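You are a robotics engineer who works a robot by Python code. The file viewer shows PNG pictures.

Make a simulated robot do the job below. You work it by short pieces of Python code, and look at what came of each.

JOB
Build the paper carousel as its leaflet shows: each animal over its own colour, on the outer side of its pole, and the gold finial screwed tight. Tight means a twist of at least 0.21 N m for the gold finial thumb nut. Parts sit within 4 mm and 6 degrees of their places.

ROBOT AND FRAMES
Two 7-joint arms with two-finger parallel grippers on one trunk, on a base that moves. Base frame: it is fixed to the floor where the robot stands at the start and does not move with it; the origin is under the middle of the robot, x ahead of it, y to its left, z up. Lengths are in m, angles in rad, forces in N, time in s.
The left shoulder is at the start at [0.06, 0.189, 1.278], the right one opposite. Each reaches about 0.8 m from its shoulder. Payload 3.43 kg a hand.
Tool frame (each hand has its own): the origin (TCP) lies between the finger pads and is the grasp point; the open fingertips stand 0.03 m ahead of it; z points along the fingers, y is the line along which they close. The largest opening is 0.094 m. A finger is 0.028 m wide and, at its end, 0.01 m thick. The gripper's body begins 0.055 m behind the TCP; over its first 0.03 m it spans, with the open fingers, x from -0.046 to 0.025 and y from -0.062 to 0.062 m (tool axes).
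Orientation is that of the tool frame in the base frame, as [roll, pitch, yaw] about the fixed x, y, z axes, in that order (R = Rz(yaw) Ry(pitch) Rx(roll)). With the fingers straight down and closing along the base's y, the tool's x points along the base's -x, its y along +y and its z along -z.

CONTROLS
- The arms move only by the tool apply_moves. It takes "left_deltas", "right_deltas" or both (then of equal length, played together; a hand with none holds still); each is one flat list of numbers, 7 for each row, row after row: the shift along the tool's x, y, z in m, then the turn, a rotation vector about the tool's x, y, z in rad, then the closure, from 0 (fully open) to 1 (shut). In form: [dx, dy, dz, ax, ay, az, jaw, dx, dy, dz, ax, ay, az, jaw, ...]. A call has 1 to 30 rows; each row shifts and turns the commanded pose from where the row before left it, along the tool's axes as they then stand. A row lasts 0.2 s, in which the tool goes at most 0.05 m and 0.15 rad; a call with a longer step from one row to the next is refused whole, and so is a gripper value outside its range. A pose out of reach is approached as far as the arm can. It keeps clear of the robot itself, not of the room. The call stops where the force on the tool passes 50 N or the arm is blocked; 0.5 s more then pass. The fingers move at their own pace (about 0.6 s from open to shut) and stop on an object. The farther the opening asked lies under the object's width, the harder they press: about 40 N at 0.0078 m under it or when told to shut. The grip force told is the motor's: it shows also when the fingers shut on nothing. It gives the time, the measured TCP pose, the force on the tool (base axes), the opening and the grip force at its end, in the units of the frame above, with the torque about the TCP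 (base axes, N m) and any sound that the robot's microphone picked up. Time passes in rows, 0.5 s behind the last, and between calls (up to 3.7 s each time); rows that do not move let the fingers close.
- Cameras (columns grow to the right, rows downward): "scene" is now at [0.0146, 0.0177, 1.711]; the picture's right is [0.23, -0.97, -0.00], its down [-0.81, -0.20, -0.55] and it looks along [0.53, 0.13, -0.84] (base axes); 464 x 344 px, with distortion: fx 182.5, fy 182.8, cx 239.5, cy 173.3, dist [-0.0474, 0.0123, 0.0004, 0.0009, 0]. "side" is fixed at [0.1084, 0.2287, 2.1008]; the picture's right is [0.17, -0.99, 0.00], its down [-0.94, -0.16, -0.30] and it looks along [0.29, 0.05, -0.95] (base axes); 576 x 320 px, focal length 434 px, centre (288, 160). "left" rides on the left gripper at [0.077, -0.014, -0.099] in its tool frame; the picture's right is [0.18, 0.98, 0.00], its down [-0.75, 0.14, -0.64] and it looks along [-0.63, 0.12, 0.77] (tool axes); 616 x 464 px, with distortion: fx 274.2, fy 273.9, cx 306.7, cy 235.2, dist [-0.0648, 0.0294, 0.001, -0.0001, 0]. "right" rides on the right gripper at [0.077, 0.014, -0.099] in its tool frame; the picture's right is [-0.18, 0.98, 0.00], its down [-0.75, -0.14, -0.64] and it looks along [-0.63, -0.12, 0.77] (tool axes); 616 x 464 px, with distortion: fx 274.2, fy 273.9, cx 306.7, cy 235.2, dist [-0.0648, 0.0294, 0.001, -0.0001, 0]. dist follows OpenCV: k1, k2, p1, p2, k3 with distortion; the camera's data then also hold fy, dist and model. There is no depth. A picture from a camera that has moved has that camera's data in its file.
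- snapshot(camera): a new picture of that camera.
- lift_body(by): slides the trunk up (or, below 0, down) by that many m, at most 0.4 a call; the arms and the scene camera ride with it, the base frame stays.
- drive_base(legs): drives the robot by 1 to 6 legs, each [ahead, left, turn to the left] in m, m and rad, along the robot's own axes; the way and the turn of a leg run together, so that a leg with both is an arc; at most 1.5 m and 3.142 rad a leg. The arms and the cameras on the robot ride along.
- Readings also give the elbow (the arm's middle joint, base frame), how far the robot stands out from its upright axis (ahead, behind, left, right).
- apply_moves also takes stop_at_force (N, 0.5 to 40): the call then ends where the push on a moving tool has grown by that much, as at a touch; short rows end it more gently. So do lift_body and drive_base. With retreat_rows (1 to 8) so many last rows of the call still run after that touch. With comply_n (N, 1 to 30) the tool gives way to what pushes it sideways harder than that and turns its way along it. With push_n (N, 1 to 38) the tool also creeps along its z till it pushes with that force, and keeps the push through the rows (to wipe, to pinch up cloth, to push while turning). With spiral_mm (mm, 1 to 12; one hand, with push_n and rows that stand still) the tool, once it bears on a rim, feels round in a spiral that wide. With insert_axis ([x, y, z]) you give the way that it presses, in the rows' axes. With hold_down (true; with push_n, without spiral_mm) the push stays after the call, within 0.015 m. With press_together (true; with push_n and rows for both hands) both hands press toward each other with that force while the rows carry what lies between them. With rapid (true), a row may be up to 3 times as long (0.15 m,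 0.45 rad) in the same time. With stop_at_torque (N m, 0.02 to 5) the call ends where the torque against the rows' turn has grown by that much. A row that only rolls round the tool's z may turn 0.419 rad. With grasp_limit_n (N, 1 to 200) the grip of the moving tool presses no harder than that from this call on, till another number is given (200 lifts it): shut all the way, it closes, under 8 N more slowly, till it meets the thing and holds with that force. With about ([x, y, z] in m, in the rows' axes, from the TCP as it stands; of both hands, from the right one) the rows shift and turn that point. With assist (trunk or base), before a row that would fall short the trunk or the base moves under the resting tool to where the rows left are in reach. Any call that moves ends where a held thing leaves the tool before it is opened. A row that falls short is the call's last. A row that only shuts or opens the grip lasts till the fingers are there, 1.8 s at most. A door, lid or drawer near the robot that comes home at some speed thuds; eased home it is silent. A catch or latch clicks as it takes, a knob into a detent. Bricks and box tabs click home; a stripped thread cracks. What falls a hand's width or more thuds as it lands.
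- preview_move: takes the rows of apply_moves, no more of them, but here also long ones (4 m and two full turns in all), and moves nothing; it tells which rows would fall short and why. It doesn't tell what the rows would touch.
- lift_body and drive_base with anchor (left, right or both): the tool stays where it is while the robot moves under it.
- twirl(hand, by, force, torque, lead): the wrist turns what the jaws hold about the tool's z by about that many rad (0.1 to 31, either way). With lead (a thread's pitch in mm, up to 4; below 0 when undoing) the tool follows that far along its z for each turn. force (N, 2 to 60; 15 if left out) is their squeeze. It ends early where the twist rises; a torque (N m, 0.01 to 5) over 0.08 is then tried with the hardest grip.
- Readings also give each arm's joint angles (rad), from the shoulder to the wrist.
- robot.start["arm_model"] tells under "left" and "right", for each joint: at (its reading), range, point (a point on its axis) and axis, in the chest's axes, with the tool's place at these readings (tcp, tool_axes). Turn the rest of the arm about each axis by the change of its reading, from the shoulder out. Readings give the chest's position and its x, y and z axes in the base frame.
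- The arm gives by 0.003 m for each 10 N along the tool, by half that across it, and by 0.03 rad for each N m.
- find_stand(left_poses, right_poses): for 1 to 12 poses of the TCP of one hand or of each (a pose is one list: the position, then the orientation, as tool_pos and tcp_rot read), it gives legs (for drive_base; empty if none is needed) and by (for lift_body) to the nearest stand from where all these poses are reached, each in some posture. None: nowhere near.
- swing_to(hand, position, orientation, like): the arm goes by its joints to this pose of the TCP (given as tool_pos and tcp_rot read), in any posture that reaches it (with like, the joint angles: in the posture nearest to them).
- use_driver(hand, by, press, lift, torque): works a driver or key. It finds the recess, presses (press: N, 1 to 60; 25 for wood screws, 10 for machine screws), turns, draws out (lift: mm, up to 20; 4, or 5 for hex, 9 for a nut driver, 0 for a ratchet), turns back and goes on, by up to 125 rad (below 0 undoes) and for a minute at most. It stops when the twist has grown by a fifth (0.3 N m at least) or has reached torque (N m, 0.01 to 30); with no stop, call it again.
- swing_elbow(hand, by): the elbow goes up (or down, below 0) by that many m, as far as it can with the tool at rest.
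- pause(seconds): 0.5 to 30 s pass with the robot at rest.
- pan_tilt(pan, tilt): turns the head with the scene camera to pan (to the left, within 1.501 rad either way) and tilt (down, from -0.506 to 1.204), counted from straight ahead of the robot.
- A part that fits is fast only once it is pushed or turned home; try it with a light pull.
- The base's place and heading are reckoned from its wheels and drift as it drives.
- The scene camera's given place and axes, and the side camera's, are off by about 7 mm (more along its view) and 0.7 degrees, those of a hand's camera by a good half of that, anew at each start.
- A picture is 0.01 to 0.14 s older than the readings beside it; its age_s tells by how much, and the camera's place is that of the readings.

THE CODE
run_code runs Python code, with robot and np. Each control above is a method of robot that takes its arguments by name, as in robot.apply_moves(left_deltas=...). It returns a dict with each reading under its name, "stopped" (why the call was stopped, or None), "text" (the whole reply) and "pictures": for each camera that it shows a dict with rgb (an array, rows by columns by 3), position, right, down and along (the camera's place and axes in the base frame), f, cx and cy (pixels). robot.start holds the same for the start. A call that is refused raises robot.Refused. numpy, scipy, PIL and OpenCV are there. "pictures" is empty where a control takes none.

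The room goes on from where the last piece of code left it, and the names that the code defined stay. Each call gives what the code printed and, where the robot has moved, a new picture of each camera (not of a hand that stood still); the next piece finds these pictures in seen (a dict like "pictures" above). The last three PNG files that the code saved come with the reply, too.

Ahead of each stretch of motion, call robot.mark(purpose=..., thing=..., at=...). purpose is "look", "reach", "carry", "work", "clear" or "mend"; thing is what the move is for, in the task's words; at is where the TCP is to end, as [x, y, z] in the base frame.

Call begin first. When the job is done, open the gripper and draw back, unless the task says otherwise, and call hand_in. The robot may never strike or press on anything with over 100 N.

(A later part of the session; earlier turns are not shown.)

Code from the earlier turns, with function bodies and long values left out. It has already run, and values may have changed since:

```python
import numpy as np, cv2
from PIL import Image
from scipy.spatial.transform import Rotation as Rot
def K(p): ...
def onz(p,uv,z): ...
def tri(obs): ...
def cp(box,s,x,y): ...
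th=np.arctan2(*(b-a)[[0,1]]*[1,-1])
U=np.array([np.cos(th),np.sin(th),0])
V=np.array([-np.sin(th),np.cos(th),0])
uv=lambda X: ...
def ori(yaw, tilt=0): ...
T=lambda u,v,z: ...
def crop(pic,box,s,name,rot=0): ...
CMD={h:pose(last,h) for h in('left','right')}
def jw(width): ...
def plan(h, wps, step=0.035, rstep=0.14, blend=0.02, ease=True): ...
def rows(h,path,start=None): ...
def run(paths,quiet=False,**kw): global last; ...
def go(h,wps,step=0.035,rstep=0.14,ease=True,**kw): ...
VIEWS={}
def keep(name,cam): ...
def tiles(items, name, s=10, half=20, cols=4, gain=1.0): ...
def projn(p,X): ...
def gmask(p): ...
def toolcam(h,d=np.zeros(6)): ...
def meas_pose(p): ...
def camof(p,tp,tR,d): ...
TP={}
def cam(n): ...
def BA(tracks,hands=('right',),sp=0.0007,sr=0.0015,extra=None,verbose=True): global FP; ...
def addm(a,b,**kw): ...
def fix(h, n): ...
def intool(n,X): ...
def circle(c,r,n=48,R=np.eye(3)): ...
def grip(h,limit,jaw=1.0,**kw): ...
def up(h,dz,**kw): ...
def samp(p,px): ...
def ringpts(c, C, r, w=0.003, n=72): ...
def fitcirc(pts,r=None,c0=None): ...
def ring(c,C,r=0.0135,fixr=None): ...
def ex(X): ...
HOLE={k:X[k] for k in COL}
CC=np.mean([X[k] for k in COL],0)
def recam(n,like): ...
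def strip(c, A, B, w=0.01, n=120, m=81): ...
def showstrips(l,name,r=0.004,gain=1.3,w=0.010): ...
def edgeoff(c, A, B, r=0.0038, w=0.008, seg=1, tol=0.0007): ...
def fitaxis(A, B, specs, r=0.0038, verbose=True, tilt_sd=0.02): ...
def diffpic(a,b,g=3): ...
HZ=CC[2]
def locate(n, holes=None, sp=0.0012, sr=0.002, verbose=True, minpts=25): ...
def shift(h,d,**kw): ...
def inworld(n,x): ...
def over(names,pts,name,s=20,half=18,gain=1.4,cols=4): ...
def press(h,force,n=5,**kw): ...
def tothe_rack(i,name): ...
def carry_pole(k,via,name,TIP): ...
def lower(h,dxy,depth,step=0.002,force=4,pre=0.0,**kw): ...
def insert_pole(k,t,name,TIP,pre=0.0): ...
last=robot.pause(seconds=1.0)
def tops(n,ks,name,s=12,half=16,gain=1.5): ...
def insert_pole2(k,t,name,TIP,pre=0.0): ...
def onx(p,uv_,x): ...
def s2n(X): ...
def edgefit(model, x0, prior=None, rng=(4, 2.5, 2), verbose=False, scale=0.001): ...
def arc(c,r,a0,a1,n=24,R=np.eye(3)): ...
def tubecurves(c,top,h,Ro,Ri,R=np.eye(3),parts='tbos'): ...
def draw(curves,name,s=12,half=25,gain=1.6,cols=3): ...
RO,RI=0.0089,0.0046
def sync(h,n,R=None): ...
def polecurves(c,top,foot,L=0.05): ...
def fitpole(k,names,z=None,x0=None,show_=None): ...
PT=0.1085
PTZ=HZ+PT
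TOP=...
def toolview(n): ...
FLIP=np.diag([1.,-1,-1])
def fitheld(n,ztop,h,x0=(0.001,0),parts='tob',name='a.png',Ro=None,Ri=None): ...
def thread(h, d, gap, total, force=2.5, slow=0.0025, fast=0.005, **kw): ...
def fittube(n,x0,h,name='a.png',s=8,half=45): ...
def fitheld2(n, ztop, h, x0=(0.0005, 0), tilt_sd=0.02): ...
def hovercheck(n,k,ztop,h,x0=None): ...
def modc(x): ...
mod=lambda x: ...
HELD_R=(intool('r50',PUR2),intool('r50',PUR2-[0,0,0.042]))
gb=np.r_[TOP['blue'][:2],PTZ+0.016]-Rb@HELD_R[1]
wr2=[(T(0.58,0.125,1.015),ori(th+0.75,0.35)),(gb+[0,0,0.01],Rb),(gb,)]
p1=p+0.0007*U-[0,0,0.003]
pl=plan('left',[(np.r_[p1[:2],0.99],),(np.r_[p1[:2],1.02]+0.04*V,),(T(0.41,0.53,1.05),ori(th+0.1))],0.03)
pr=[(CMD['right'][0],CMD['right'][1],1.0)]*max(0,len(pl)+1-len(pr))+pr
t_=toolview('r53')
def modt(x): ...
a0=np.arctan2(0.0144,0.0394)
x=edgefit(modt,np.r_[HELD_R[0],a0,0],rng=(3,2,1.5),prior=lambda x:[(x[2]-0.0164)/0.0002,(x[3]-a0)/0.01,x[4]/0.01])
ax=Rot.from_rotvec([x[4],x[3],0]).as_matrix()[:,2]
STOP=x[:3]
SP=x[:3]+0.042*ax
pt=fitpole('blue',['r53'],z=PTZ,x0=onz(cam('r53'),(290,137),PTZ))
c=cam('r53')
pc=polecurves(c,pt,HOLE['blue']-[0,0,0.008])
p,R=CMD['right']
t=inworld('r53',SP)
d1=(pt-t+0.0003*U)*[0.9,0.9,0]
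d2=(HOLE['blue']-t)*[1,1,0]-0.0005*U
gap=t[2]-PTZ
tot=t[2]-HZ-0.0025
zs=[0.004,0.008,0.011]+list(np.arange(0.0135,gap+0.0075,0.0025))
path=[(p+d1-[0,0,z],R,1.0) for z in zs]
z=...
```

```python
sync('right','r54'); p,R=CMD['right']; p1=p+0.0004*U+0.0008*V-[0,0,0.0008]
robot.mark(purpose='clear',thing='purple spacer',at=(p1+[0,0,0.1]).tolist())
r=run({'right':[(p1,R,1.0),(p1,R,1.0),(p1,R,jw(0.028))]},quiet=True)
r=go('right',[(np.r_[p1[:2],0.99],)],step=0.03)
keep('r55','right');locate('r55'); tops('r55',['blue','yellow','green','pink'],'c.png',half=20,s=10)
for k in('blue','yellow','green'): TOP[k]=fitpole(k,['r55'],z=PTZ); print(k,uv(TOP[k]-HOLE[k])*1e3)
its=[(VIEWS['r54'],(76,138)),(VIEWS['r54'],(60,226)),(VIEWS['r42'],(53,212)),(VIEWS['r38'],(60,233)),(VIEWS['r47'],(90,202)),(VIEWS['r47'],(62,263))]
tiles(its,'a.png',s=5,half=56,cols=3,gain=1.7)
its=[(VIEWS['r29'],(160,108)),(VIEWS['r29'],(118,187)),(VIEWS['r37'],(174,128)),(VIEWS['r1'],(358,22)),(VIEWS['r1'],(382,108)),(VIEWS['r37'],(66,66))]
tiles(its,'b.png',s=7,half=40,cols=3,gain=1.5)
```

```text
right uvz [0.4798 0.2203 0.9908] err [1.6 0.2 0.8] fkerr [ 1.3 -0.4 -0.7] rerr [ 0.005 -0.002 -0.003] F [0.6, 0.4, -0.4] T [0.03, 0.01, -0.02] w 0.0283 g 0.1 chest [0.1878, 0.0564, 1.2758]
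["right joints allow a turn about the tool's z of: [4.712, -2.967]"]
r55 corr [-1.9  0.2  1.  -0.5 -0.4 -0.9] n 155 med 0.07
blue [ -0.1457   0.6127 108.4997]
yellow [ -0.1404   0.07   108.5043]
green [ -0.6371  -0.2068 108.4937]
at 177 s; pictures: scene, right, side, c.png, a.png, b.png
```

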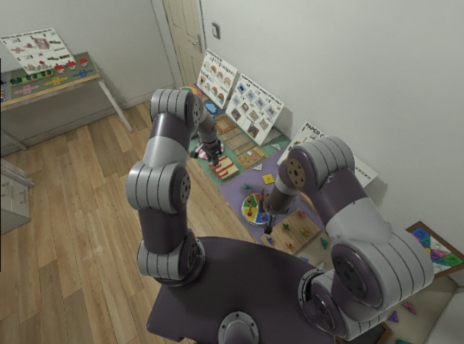

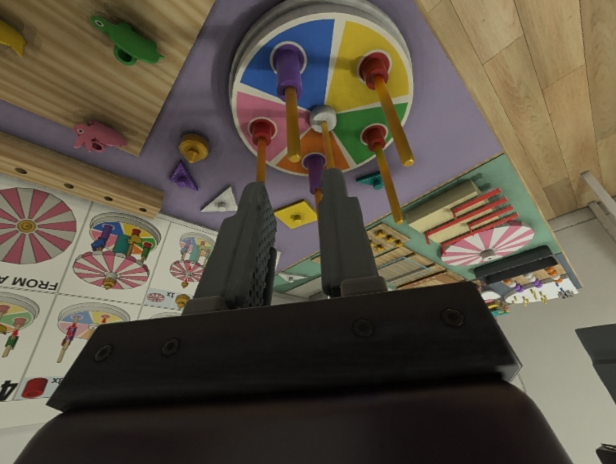

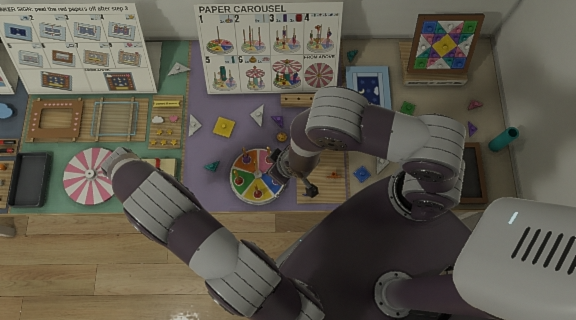

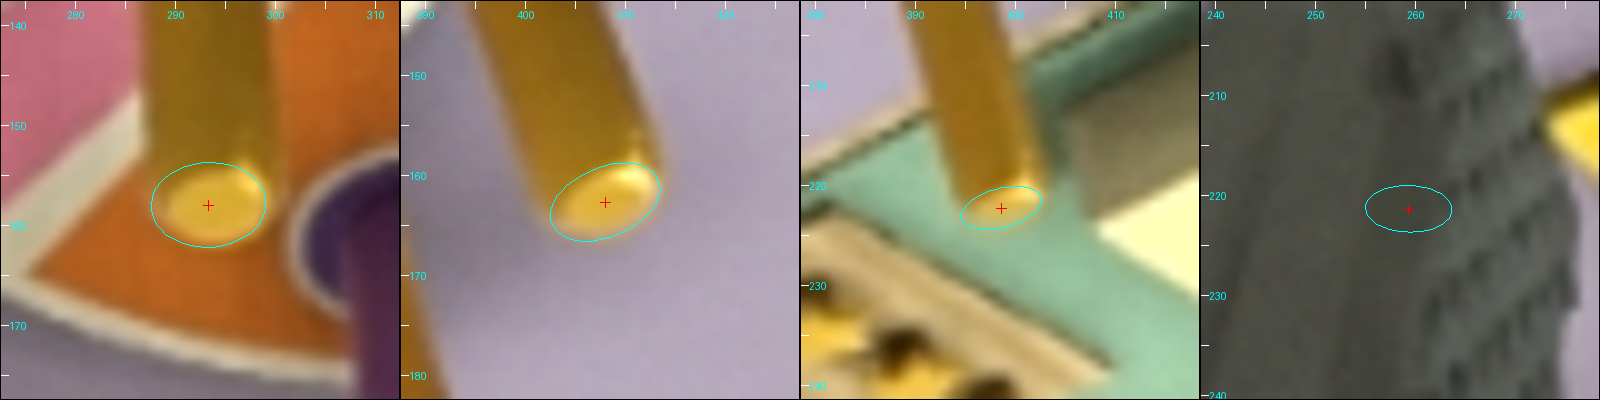

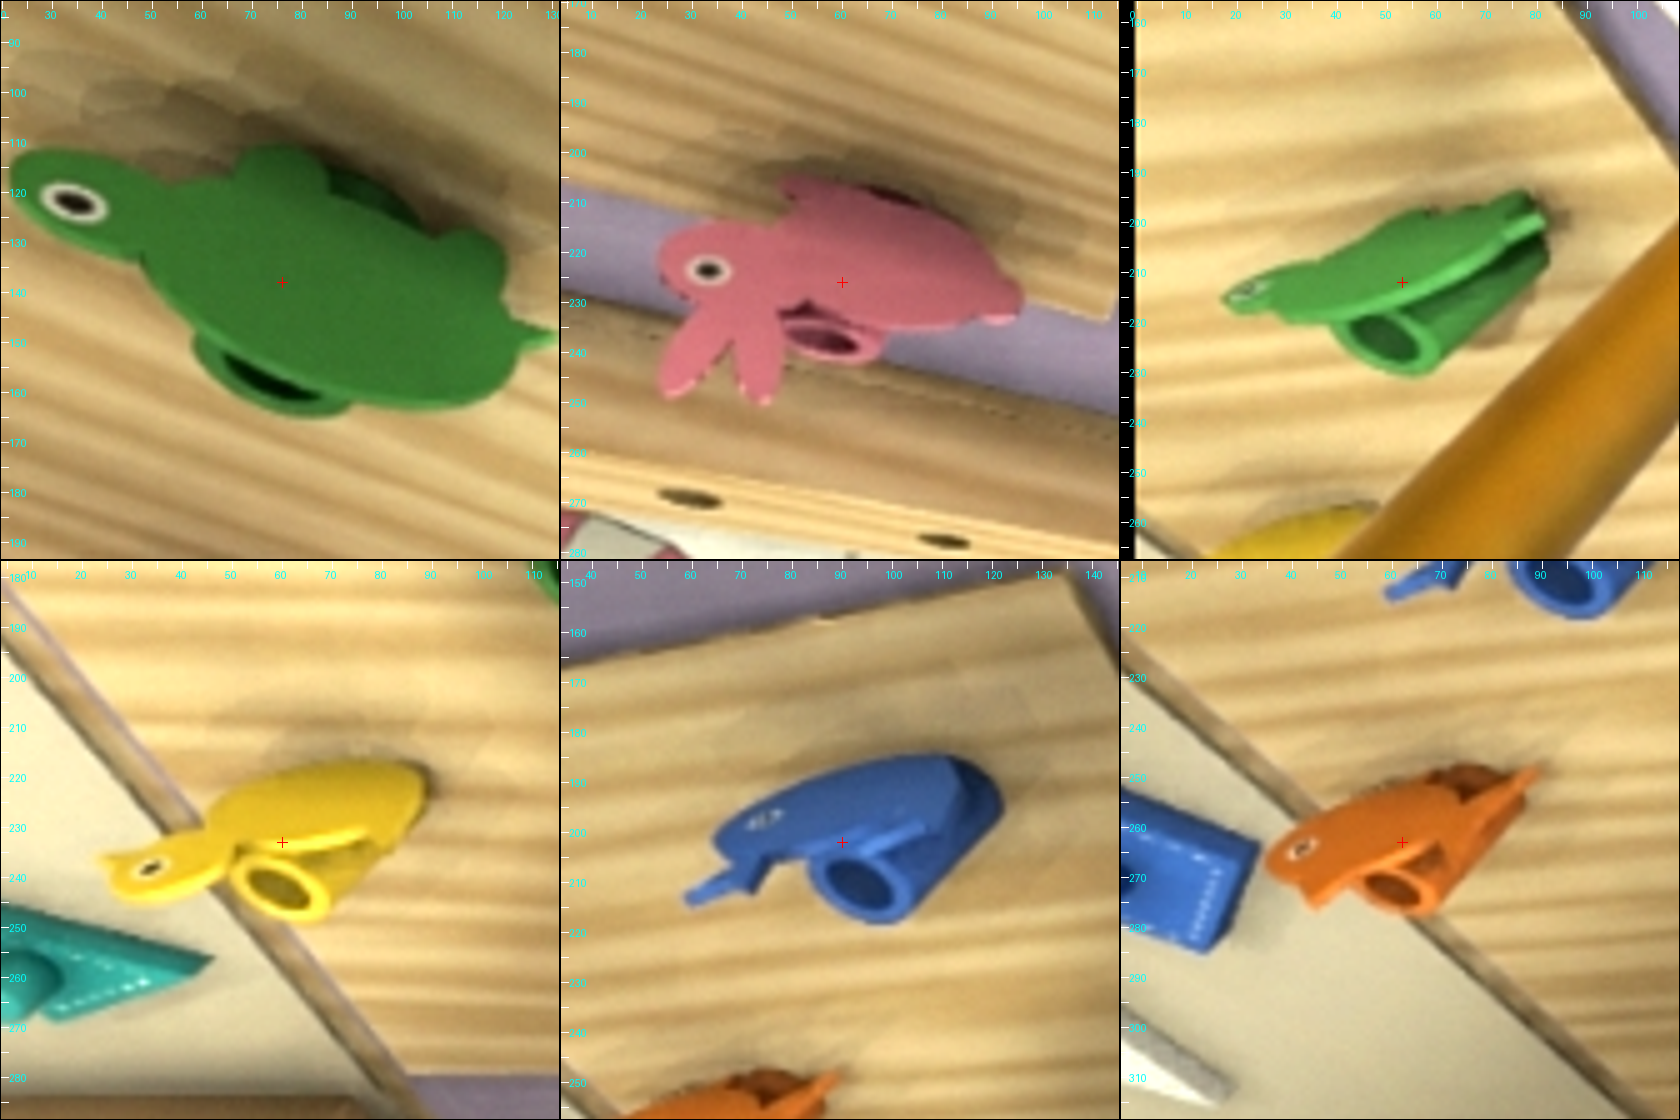

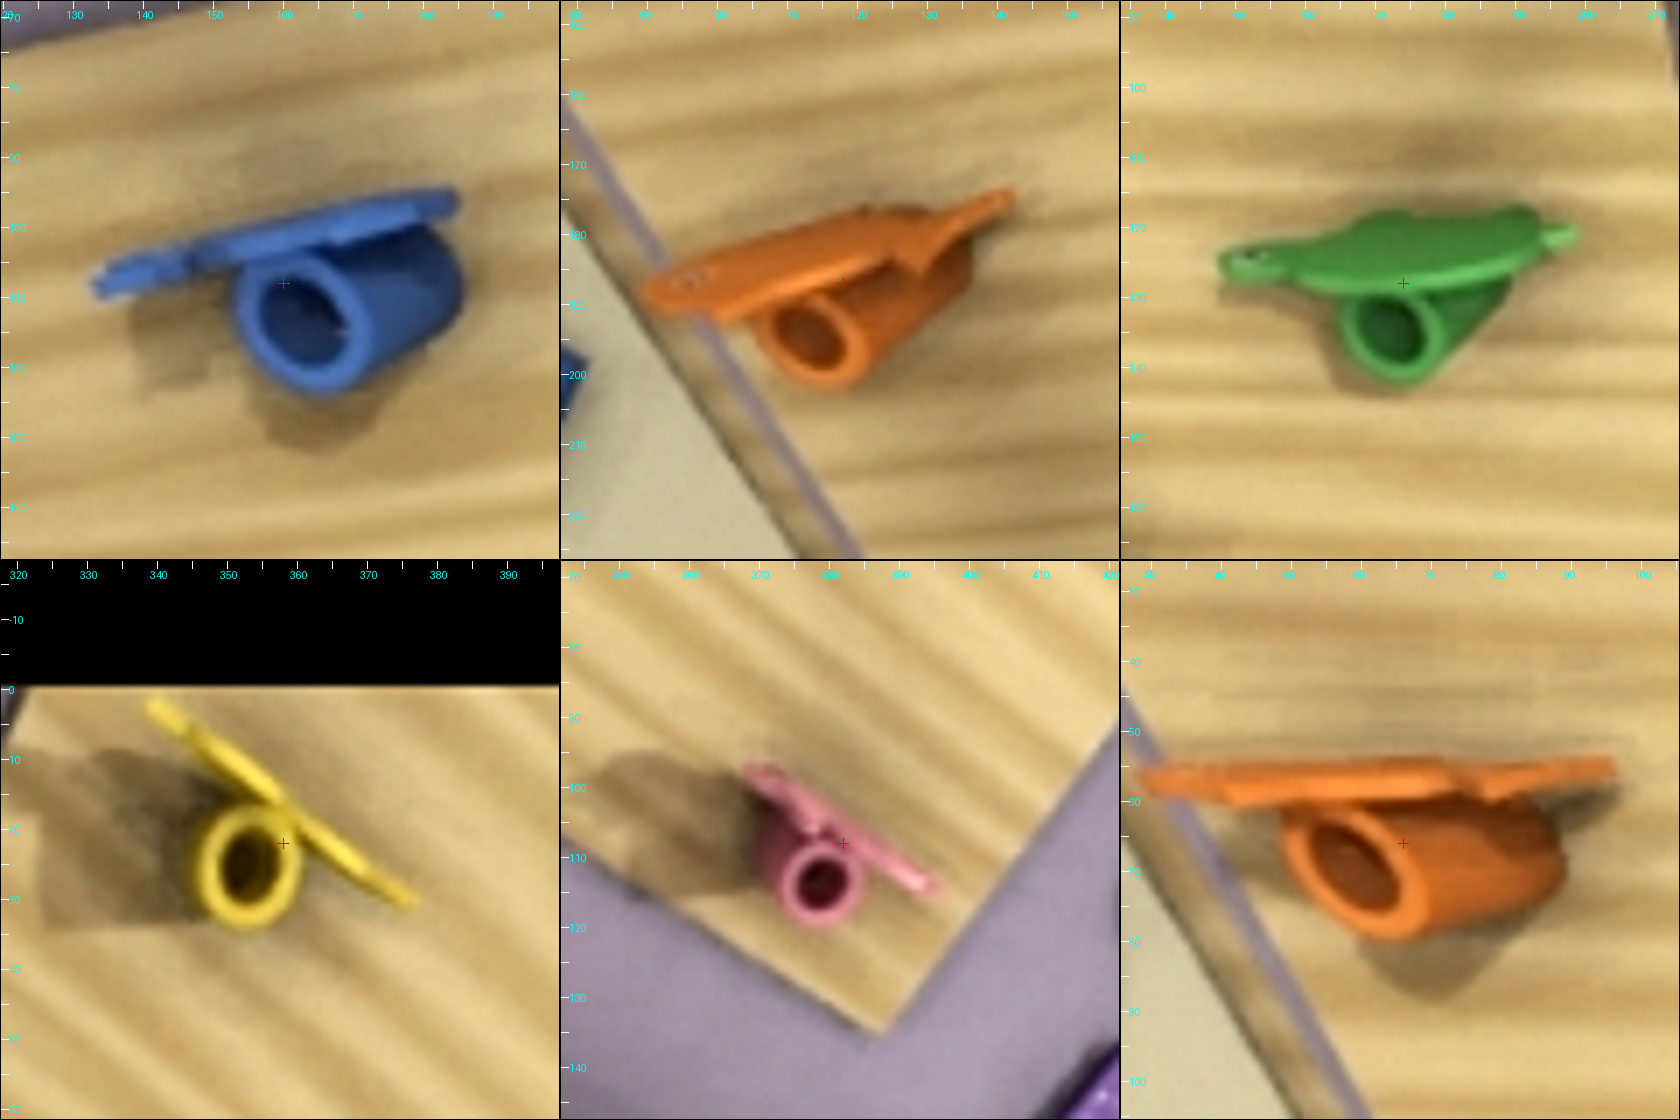

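```python
AO={'blue':[('r29',(162.5,113.5)),('r47',(93,210.5))],'orange':[('r29',(113,194.8)),('r37',(59,69.3)),('r47',(60.5,272))],'green':[('r42',(49.5,223)),('r37',(172,134.7)),('r1',cp((320,0),5,650,67))],
'yellow':[('r38',(59.5,242)),('r1',(353.2,25.2))],'pink':[('r54',(56.5,237.5)),('r1',(378.7,113.5)),('r37',cp((150,0),4,209,911))]}
AN={}
for k,o in AO.items():
    X1,e=tri([(cam(n),u_) for n,u_ in o]); AN[k]=X1; print(k,uv(X1),e)
VA=['r15','r17','r20','r22o','r24','r26o','r29','r32','r34','r37','r38','r39','r41','r42','r43','r47']
def seenby(X1,n,m=12):
    c=cam(n); px=projn(c,X1)[0]
    return (X1-c['position'])@c['along']>0.05 and m<px[0]<616-m and m<px[1]<464-m and gmask(c)[int(px[1]),int(px[0])]>0
for k in AN:
    ns=[n for n in VA if seenby(AN[k],n)]+(['r1'] if k in('pink','yellow','green') else []); cs=[cam(n) for n in ns]
    mod=lambda x:sum([tubecurves(c,x[:3],0.03,x[3],x[4],parts='to') for c in cs],[])
    x=edgefit(mod,np.r_[AN[k],0.0072,0.0046],rng=(2.5,2,1.5)); AN[k]=x[:3]; print(k,len(ns),uv(x[:3]),x[3:])
TA=th-0.0226; UA=np.array([np.cos(TA),np.sin(TA),0]); VA_=np.array([-np.sin(TA),np.cos(TA),0])
def plate(k,n,off=0.0095):
    a=np.arange(-0.035,0.035,0.000125); z=np.arange(0.855,0.795,-0.000125)
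    Xs=(AN[k]*[1,1,0]-off*UA)[None,None]-a[None,:,None]*VA_+z[:,None,None]*np.array([0,0,1.])
    c=cam(n); I=np.clip(samp(c,projn(c,Xs.reshape(-1,3)).reshape(len(z),len(a),2))*1.5,0,255).astype(np.uint8)
    for zz in np.arange(0.80,0.856,0.01): I[np.argmin(abs(z-zz)),::4]=255
    for aa in np.arange(-0.03,0.031,0.01): I[::4,np.argmin(abs(a-aa))]=255
    return I
I=[plate('green','r54'),plate('pink','r54'),plate('yellow','r38'),plate('blue','r47'),plate('orange','r47'),plate('yellow','r18o')]
Image.fromarray(np.vstack([np.hstack(I[:3]),np.hstack(I[3:])])).save('a.png')
```

```text
blue [0.4432 0.13   0.8308] [[0.0, 0.0], [-0.0, -0.0]]
orange [0.4965 0.0529 0.8302] [[0.5, -0.3], [-0.0, 0.4], [-0.5, 0.1]]
green [0.5531 0.1272 0.8302] [[0.1, -0.0], [0.1, 0.1], [0.1, -0.2]]
yellow [0.6064 0.0501 0.8304] [[0.2, 0.1], [0.0, -0.2]]
pink [0.6632 0.1251 0.8302] [[-0.5, -0.4], [0.3, 0.2], [-0.0, 0.1]]
blue 8 [0.4434 0.1301 0.8307] [0.0071 0.0045]
orange 10 [0.4966 0.053  0.8305] [0.0071 0.0045]
green 16 [0.5531 0.1275 0.8305] [0.0072 0.0045]
yellow 16 [0.6064 0.0504 0.8305] [0.0043 0.0043]
pink 10 [0.663  0.125  0.8305] [0.0041 0.0041]
at 177 s; pictures: a.png
```

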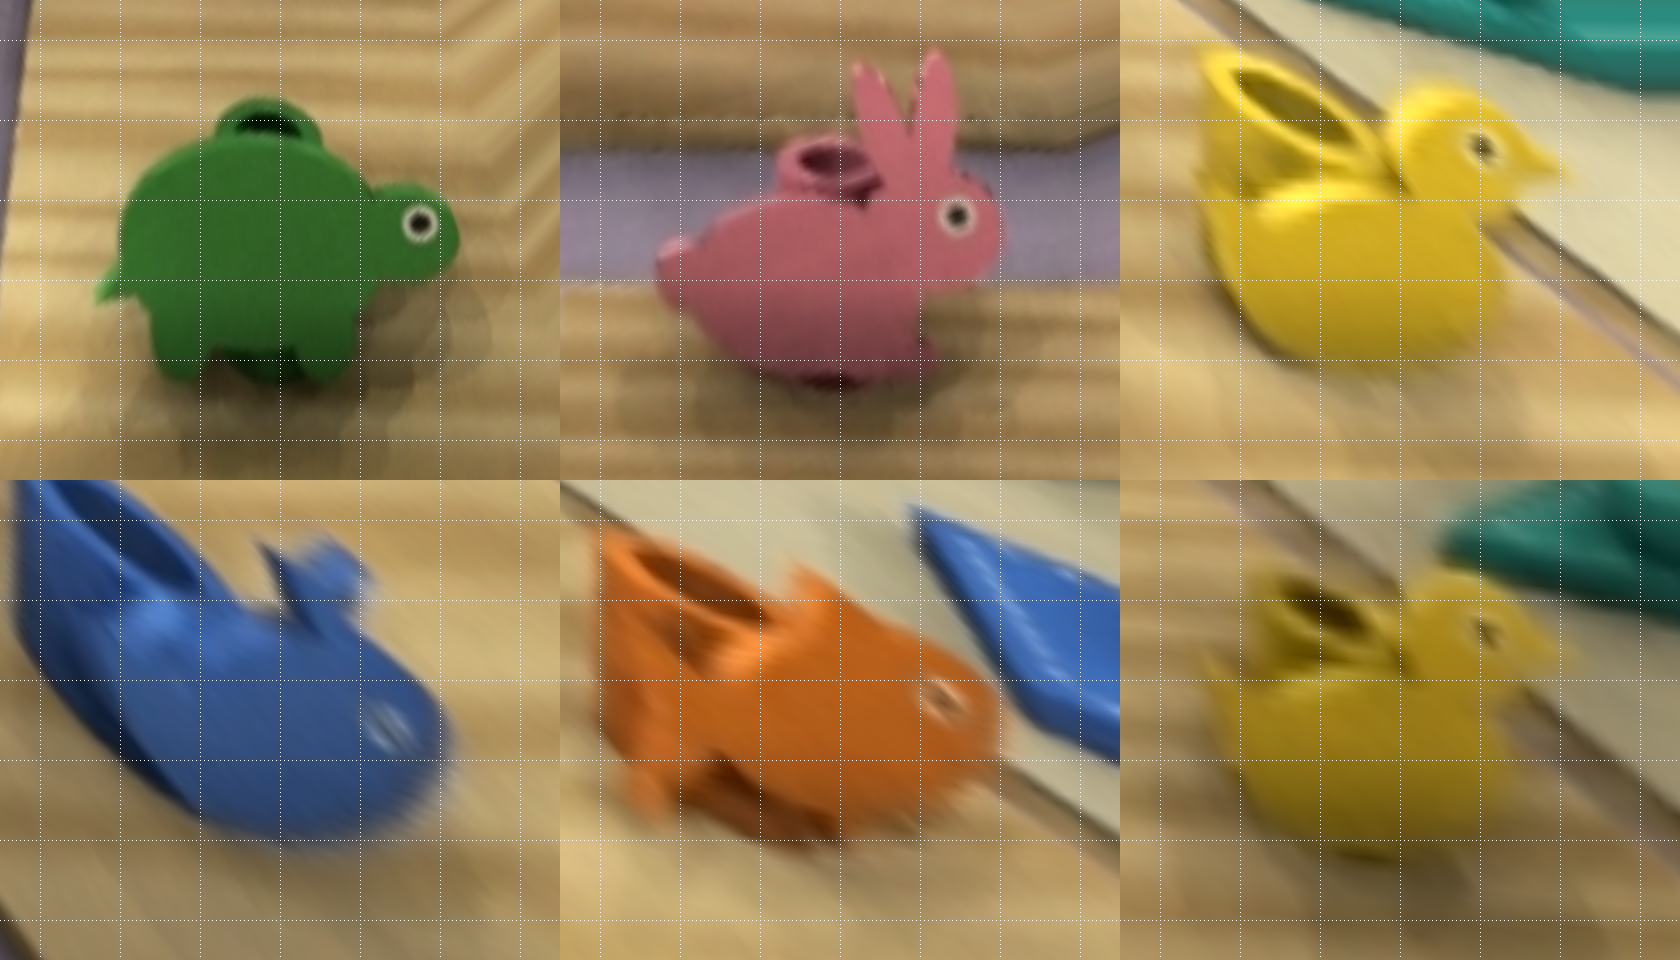

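```python
SL=0.026; SZ=0.8305; SO,SI=0.0071,0.0045
def yawof(R): return np.arctan2(-R[1,0],-R[0,0])
def rowsafe(h,path):
    for k in range(0,len(path),30):
        pass
    t=robot.preview_move(**{h+'_deltas':rows(h,path if len(path)<=30 else path[::2]+[path[-1]])})['text']
    if not t.startswith('every'): print(t)
    return t.startswith('every')
def sleevefit(n,X0,name='a.png'):
    c=cam(n); mod=lambda x:tubecurves(c,np.r_[x[:2],SZ],SL,SO,SI,parts='to')
    x=edgefit(mod,np.array(X0[:2]),rng=(5,3,2)); X_=np.r_[x[:2],SZ]
    tiles([(c,(297,200),[projn(c,X1) for _,X1 in tubecurves(c,X_,SL,SO,SI)])],name,s=7,half=60,gain=1.8)
    print('sleeve',uv(X_),'in tool',intool(n,X_)); return X_
def to_animal(k,sign,via,name):
    Rk=ori(TA+sign*np.pi/2); g=AN[k]-0.0012*UA; g[2]=SZ+0.019
    robot.mark(purpose='reach',thing=k+' animal',at=g.tolist())
    w=[(p_,R_,jw(0.031)) for p_,R_ in via]+[(g+[0,0,0.085],Rk,jw(0.031)),(g+[0,0,0.03],),(g,)]
    path=plan('right',w,0.03)
    if not rowsafe('right',path): return None
    run({'right':path}); keep(name,'right'); return sleevefit(name,AN[k])
sync('right','r55'); p=CMD['right'][0]
X_=to_animal('blue',1,[(T(0.465,0.17,0.99),ori(th+1.15,0.15))],'r56')
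```

```text
right uvz [0.4438 0.1321 0.8479] err [ 1.3  2.1 -1.6] fkerr [ 0.6 -0.4  0.1] rerr [0.001 0.001 0.003] F [0.3, 0.7, 1.1] T [-0.01, -0.01, -0.01] w 0.0314 g 0.0 chest [0.1877, 0.0559, 1.2791]
["right joints allow a turn about the tool's z of: [3.316, -2.618]"]
sleeve [0.4446 0.1309 0.8305] in tool [-0.0001 -0.0018  0.0182]
at 179 s; pictures: scene, right, side, a.png
```

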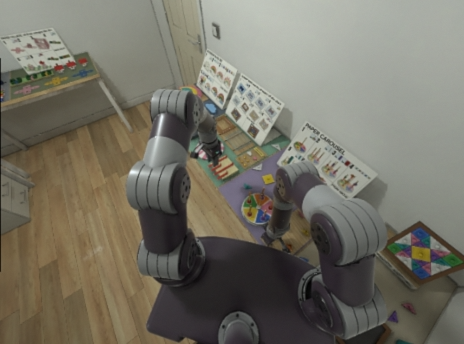

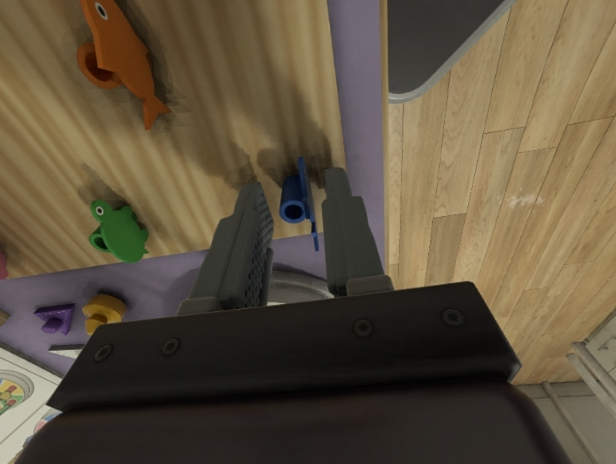

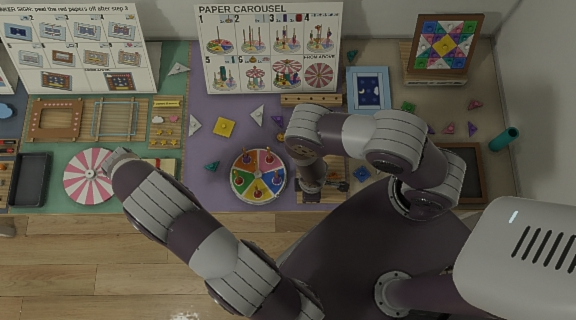

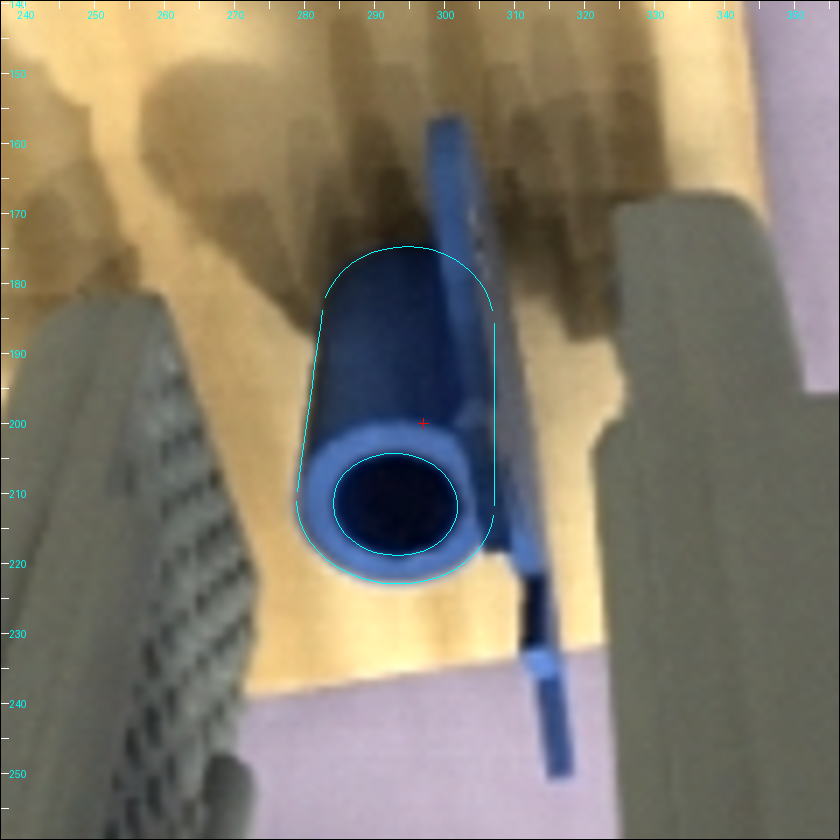

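```python
def radial(k): d=HOLE[k]-CC; return np.arctan2(d[1],d[0])
def carry_animal(k,sign,X_,nm,name,turn=None,via=()):
    sync('right',nm); p,R=CMD['right']; s=intool(nm,X_); dy=s[1]+sign*0.0013
    robot.mark(purpose='reach',thing=k+' animal',at=p.tolist())
    run({'right':[(p+R@[0,0.8*dy,0],R,1.0)]},grasp_limit_n=12,quiet=True); print('width',last['right_gripper_width'],last['right_finger_force'])
    Rk=ori(radial(k)-sign*np.pi/2); SPb=np.array([s[0],-sign*0.0013,s[2]+SL])
    g=np.r_[TOP[k][:2],PTZ+0.022]-Rk@SPb
    robot.mark(purpose='carry',thing=k+' animal',at=np.r_[g[:2],HZ+(0.042 if k in('blue','orange') else 0.016)+SPb[2]].tolist())
    y0=yawof(R); dyaw=(yawof(Rk)-y0+np.pi)%(2*np.pi)-np.pi
    pts=[p+[0,0,0.045],np.r_[p[:2]+0.12*(g-p)[:2],0.985]]+[T(*v_) for v_ in via]+[g+[0,0,0.012]-0.12*(g-p)*[1,1,0],g]
    Ls=np.cumsum([0]+[np.linalg.norm(pts[i+1]-pts[i]) for i in range(len(pts)-1)]); fr=np.minimum(1,Ls/Ls[-2])
    path=plan('right',[(q_,ori(y0+dyaw*f_)) for q_,f_ in zip(pts,fr)],0.03,0.145)
    if not rowsafe('right',path+[(g-[0,0,0.11],Rk,1.0)]): return
    run({'right':path}); keep(name,'right'); locate(name)
    return animalcheck(name,k,sign,s)
def animalcheck(name,k,sign,s):
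    t=toolview(name); c=cam(name)
    mod=lambda x:tubecurves(t,np.r_[x[:2],s[2]],SL,SO,SI,FLIP,'t')
    x=edgefit(mod,np.array([s[0],-sign*0.0013]),rng=(3,2,1.5)); top=np.r_[x,s[2]]; bot=top+[0,0,SL]
    pt=fitpole(k,[name],z=PTZ,x0=TOP[k]); print('held',top,'pole top - hole',uv(pt-HOLE[k])*1e3,'vs map',uv(pt-TOP[k])*1e3)
    pc=polecurves(c,pt,HOLE[k]-[0,0,0.008])
    tiles([(c,(295,195),[projn(t,X1) for _,X1 in tubecurves(t,top,SL,SO,SI,FLIP)]+[projn(c,X1) for _,X1 in pc]),(c,(295,195))],'a.png',s=7,half=56,gain=2.0)
    print('off',uv(inworld(name,bot)-pt)*1e3,'yaw err deg',np.degrees((yawof(TP[name][1])+sign*np.pi/2-radial(k)+np.pi)%(2*np.pi)-np.pi))
    return bot,pt
SP,pt=carry_animal('blue',1,X_,'r56','r57')
```

```text
width 0.0158 7.6
right uvz [0.4826 0.2253 1.0025] err [1.1 0.2 0.2] fkerr [-0.1 -2.5  1.2] rerr [-0.001  0.    -0.002] F [-1.5, -1.2, -0.7] T [-0.01, -0.02, 0.02] w 0.0154 g 10.6 chest [0.1869, 0.0566, 1.2801]
["right joints allow a turn about the tool's z of: [4.538, -1.396]"]
r57 corr [-2.3 -0.  -0.4 -2.6  2.3  0.7] n 222 med 0.12
held [-0.0012 -0.002   0.0182] pole top - hole [ -0.6786   0.1834 108.4997] vs map [-0.533  -0.4293  0.    ]
off [-1.7547  0.306  21.6858] yaw err deg -0.0650975430707787
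at 183 s; pictures: scene, right, side, a.png
```

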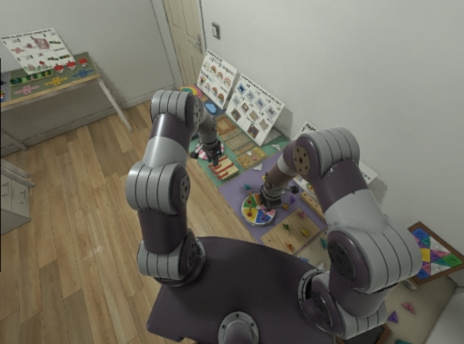

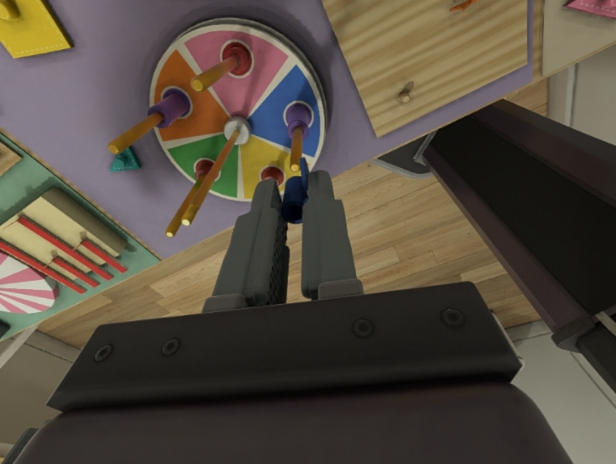

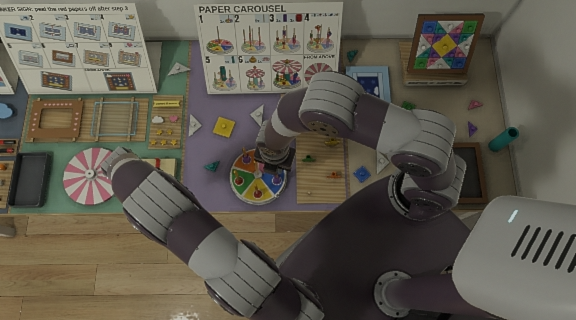

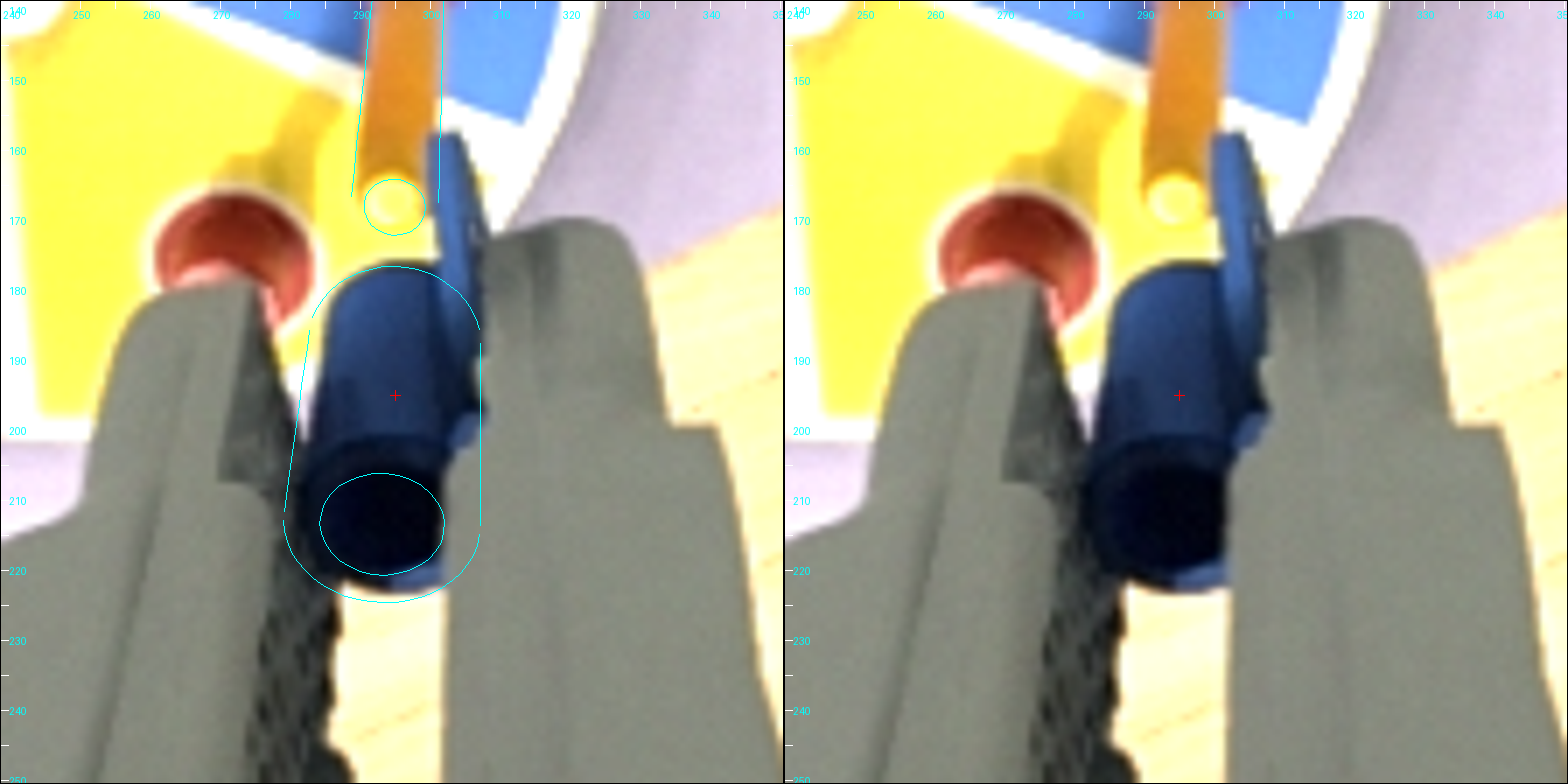

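```python
def animalcheck(name,k,sign,s):
    t=toolview(name); c=cam(name)
    def mod(x):
        top=np.r_[x[:2],s[2]]; cv=tubecurves(t,top,SL,SO,SI,FLIP,'obs'); out=[]
        for c_,X1 in cv:
            m=sign*(X1[:,1]-top[1])<0.003   # the side away from the plate
            if m.sum()>3: out.append((c_,X1[m]))
        return out
    cv0=[len(a) for _,a in mod(np.array([s[0],-sign*0.001]))]
    x=edgefit(mod,np.array([s[0],-sign*0.001]),rng=(2.5,2,1.5),prior=lambda x:[(x[1]+sign*0.001)/0.0004]); top=np.r_[x,s[2]]; bot=top+[0,0,SL]
    pt=fitpole(k,[name],z=PTZ,x0=TOP[k]); print('held',top,'pole top - hole',uv(pt-HOLE[k])*1e3,'vs map',uv(pt-TOP[k])*1e3)
    pc=polecurves(c,pt,HOLE[k]-[0,0,0.008])
    tiles([(c,(295,195),[projn(t,X1) for _,X1 in tubecurves(t,top,SL,SO,SI,FLIP)]+[projn(c,X1) for _,X1 in pc]),(c,(295,195))],'a.png',s=7,half=56,gain=2.0)
    print('off',uv(inworld(name,bot)-pt)*1e3,'yaw err deg',np.degrees((yawof(TP[name][1])+sign*np.pi/2-radial(k)+np.pi)%(2*np.pi)-np.pi))
    return bot,pt
SP,pt=animalcheck('r57','blue',1,intool('r56',X_))
```

```text
held [-0.0008 -0.0008  0.0182] pole top - hole [ -0.6786   0.1834 108.4997] vs map [-0.533  -0.4293  0.    ]
off [-1.714  -0.9393 21.6914] yaw err deg -0.0650975430707787
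at 183 s; pictures: a.png
```

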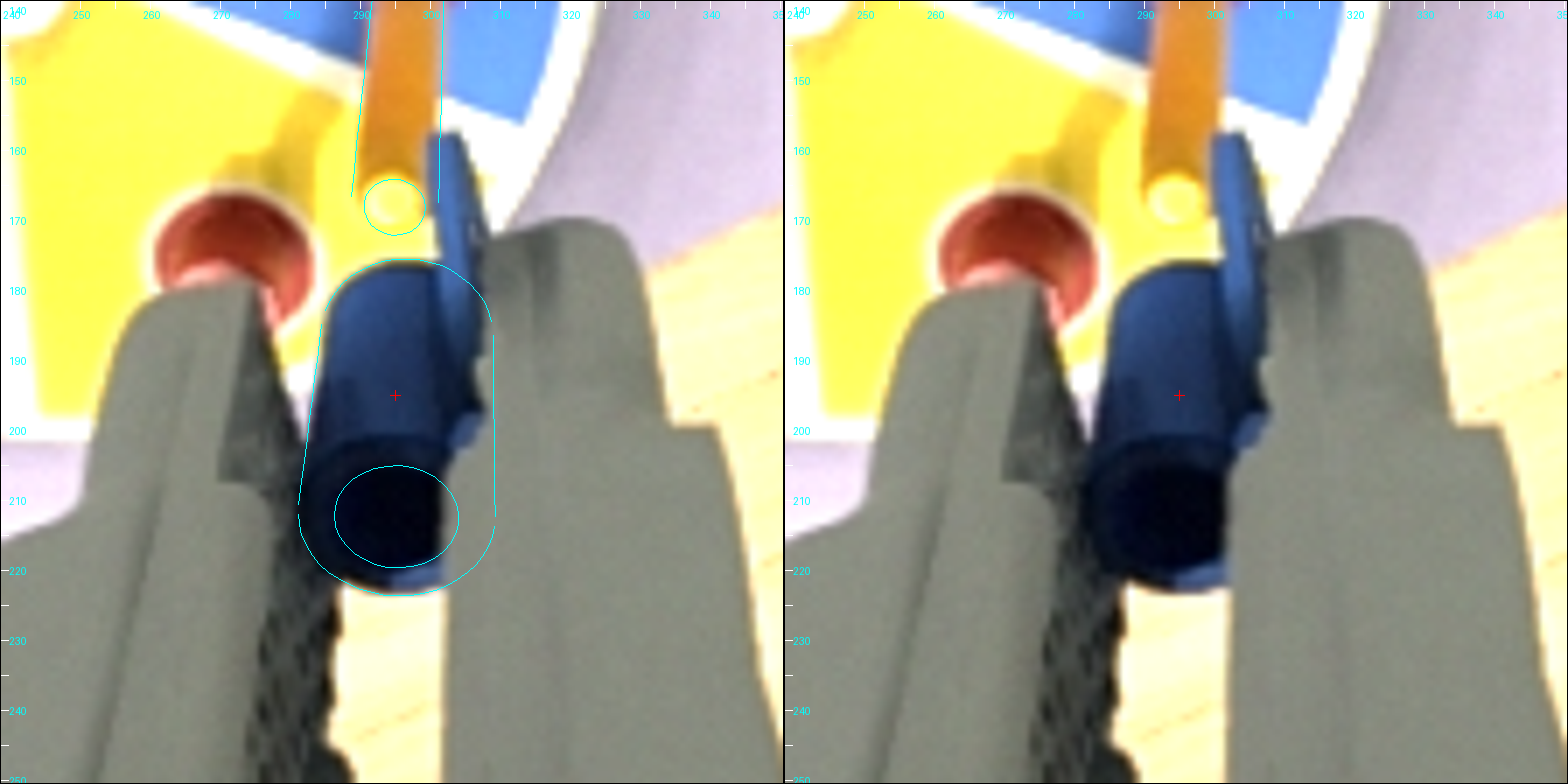

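```python
SPH={'blue':0.042,'orange':0.042,'pink':0.016,'yellow':0.016,'green':0.016}
def thread_animal(k,sign,nm,name,SP,pt,w=0.5):
    t=inworld(nm,SP); sync('right',nm); tgt=(1-w)*TOP[k]+w*pt
    thread('right',(tgt-t)*0.85,t[2]-PTZ,t[2]-HZ-SPH[k]-0.002)
    keep(name,'right'); locate(name); e=inworld(name,SP)-HOLE[k]-[0,0,SPH[k]]
    print('sleeve - place',uv(e)*1e3,'yaw err deg',np.degrees((yawof(TP[name][1])+sign*np.pi/2-radial(k)+np.pi)%(2*np.pi)-np.pi))
    crop(VIEWS[name],(200,90,400,320),5,'a.png'); return e
e=thread_animal('blue',1,'r57','r58',SP,pt)
```

```text
right uvz [0.4855 0.2272 0.9155] err [ 3.5  2.5 -0.3] fkerr [2.  0.4 1.5] rerr [-0.001  0.    -0.003] F [0.2, -0.5, 0.0] T [0.04, -0.03, 0.0] w 0.0154 g 11.2 chest [0.1869, 0.0565, 1.2801]
["right joints allow a turn about the tool's z of: [4.538, -1.396]"]
r58 corr [-2.  -1.6 -0.4 -2.5  0.5 -0.8] n 170 med 0.13
sleeve - place [-0.0317  0.2417  2.0367] yaw err deg -0.17438175967333258
at 188 s; pictures: scene, right, side, a.png
```

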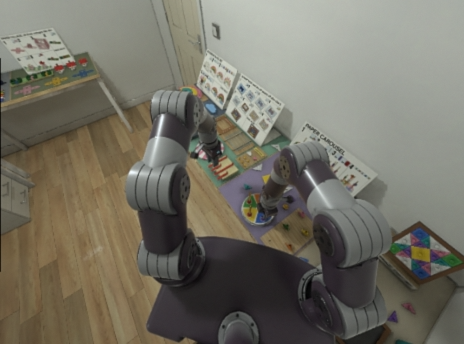

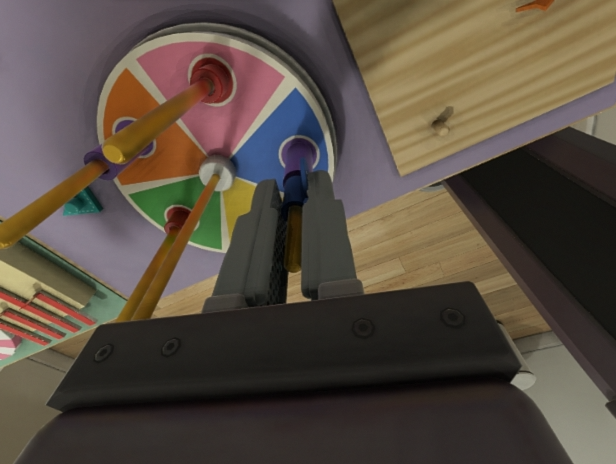

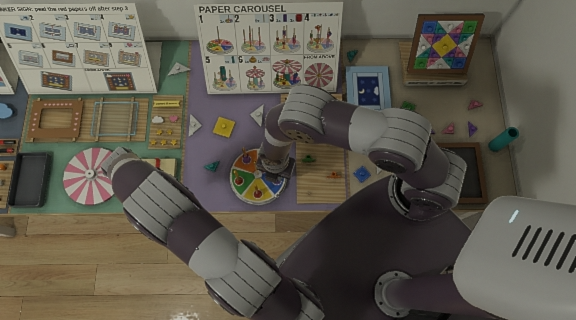

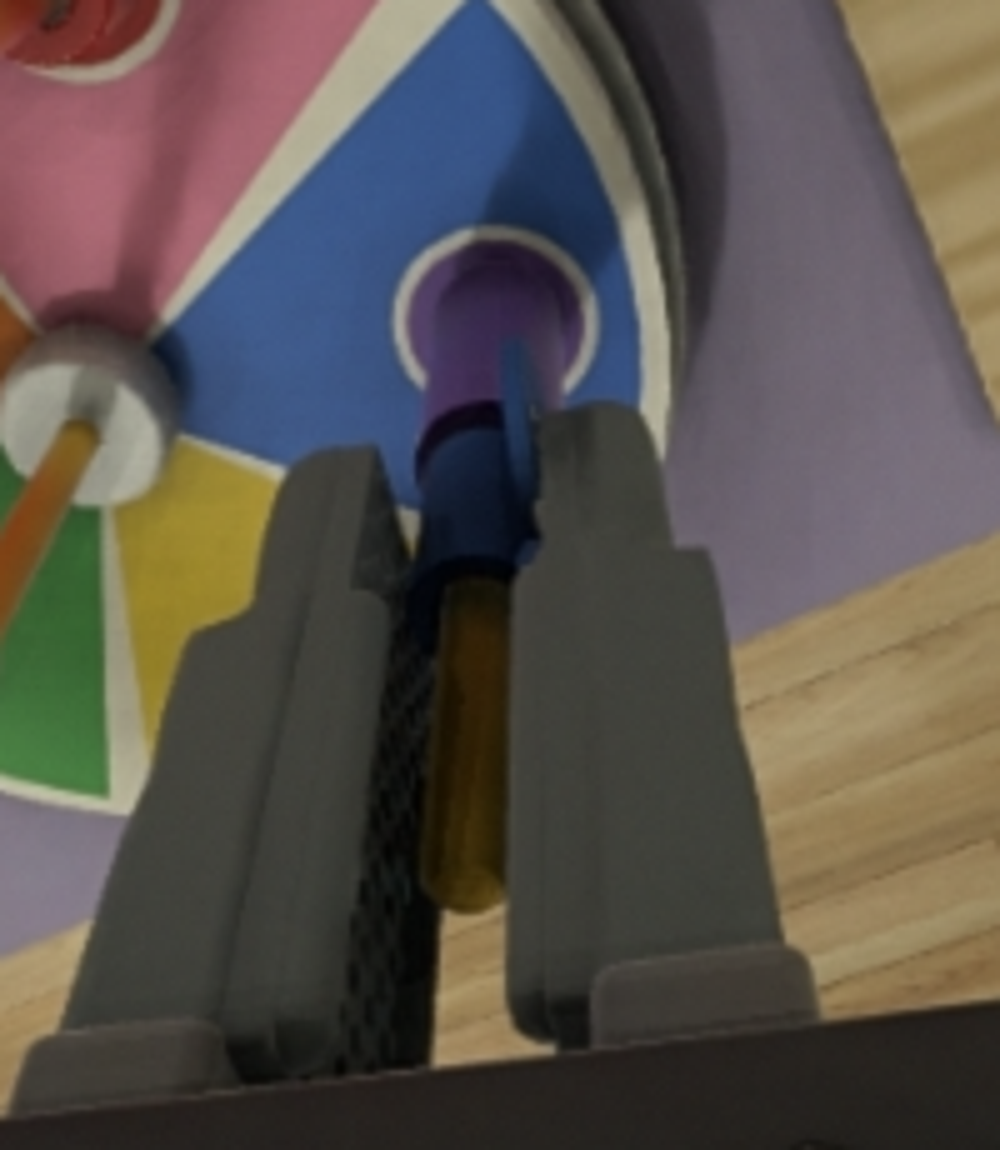

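```python
def set_animal(k,nm,name,e):
    sync('right',nm); R=CMD['right'][1]
    lower('right',-0.6*e[:2],e[2]+0.0015,step=0.001,force=2,quiet=True); print(last['stopped'],last['right_contact_force'])
    CMD['right']=(CMD['right'][0],R); p=CMD['right'][0]
    keep(name+'d','right'); locate(name+'d'); print('at release',uv(inworld(name+'d',SP)-HOLE[k]-[0,0,SPH[k]])*1e3); sync('right',name+'d'); p=CMD['right'][0]
    robot.mark(purpose='clear',thing=k+' animal',at=np.r_[p[:2],0.99].tolist())
    run({'right':[(p,R,jw(0.027))]},quiet=True)
    go('right',[(np.r_[p[:2],0.99],)],step=0.03)
    keep(name,'right'); locate(name); c=cam(name)
    TOP[k]=fitpole(k,[name],z=PTZ); print('pole top',uv(TOP[k]-HOLE[k])*1e3)
    tiles([(c,(297,160),animalcurves(c,k)),(c,(297,160))],'a.png',s=8,half=48,gain=1.7)
def animalcurves(c,k,dyaw=0):
    a=radial(k)+dyaw; n=np.array([np.cos(a),np.sin(a),0]); t=np.array([-n[1],n[0],0]); b=HOLE[k]+[0,0,SPH[k]]
    return [projn(c,circle(b+[0,0,SL],SO)),projn(c,circle(HOLE[k]+[0,0,PT],0.003))]+[projn(c,np.linspace(b+[0,0,z]+0.0082*n-0.024*t,b+[0,0,z]+0.0082*n+0.024*t,5)) for z in(0.022,)]
set_animal('blue','r58','r59',e)
```

```text
stopped in row 4 (right hand): the force on the tool changed by as much as was asked; the commanded pose now lies on the row's line, as far along as the tool got [0.1, 0.7, 1.9]
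r59d corr [-2.  -0.6 -0.7 -1.8  0.9 -0.3] n 134 med 0.12
at release [-0.5987 -0.4679 -1.4151]
right uvz [0.484  0.2245 0.9908] err [2.3 0.3 0.8] fkerr [1.  0.7 2.2] rerr [ 0.001 -0.    -0.003] F [-0.3, 0.9, -0.3] T [-0.03, 0.01, 0.01] w 0.0277 g 0.1 chest [0.1868, 0.0562, 1.2801]
["right joints allow a turn about the tool's z of: [4.538, -1.396]"]
r59 corr [-1.5  0.  -0.9 -2.1  1.7 -1.1] n 195 med 0.12
pole top [ -0.4539  -0.5615 108.4997]
at 191 s; pictures: scene, right, side, a.png
```

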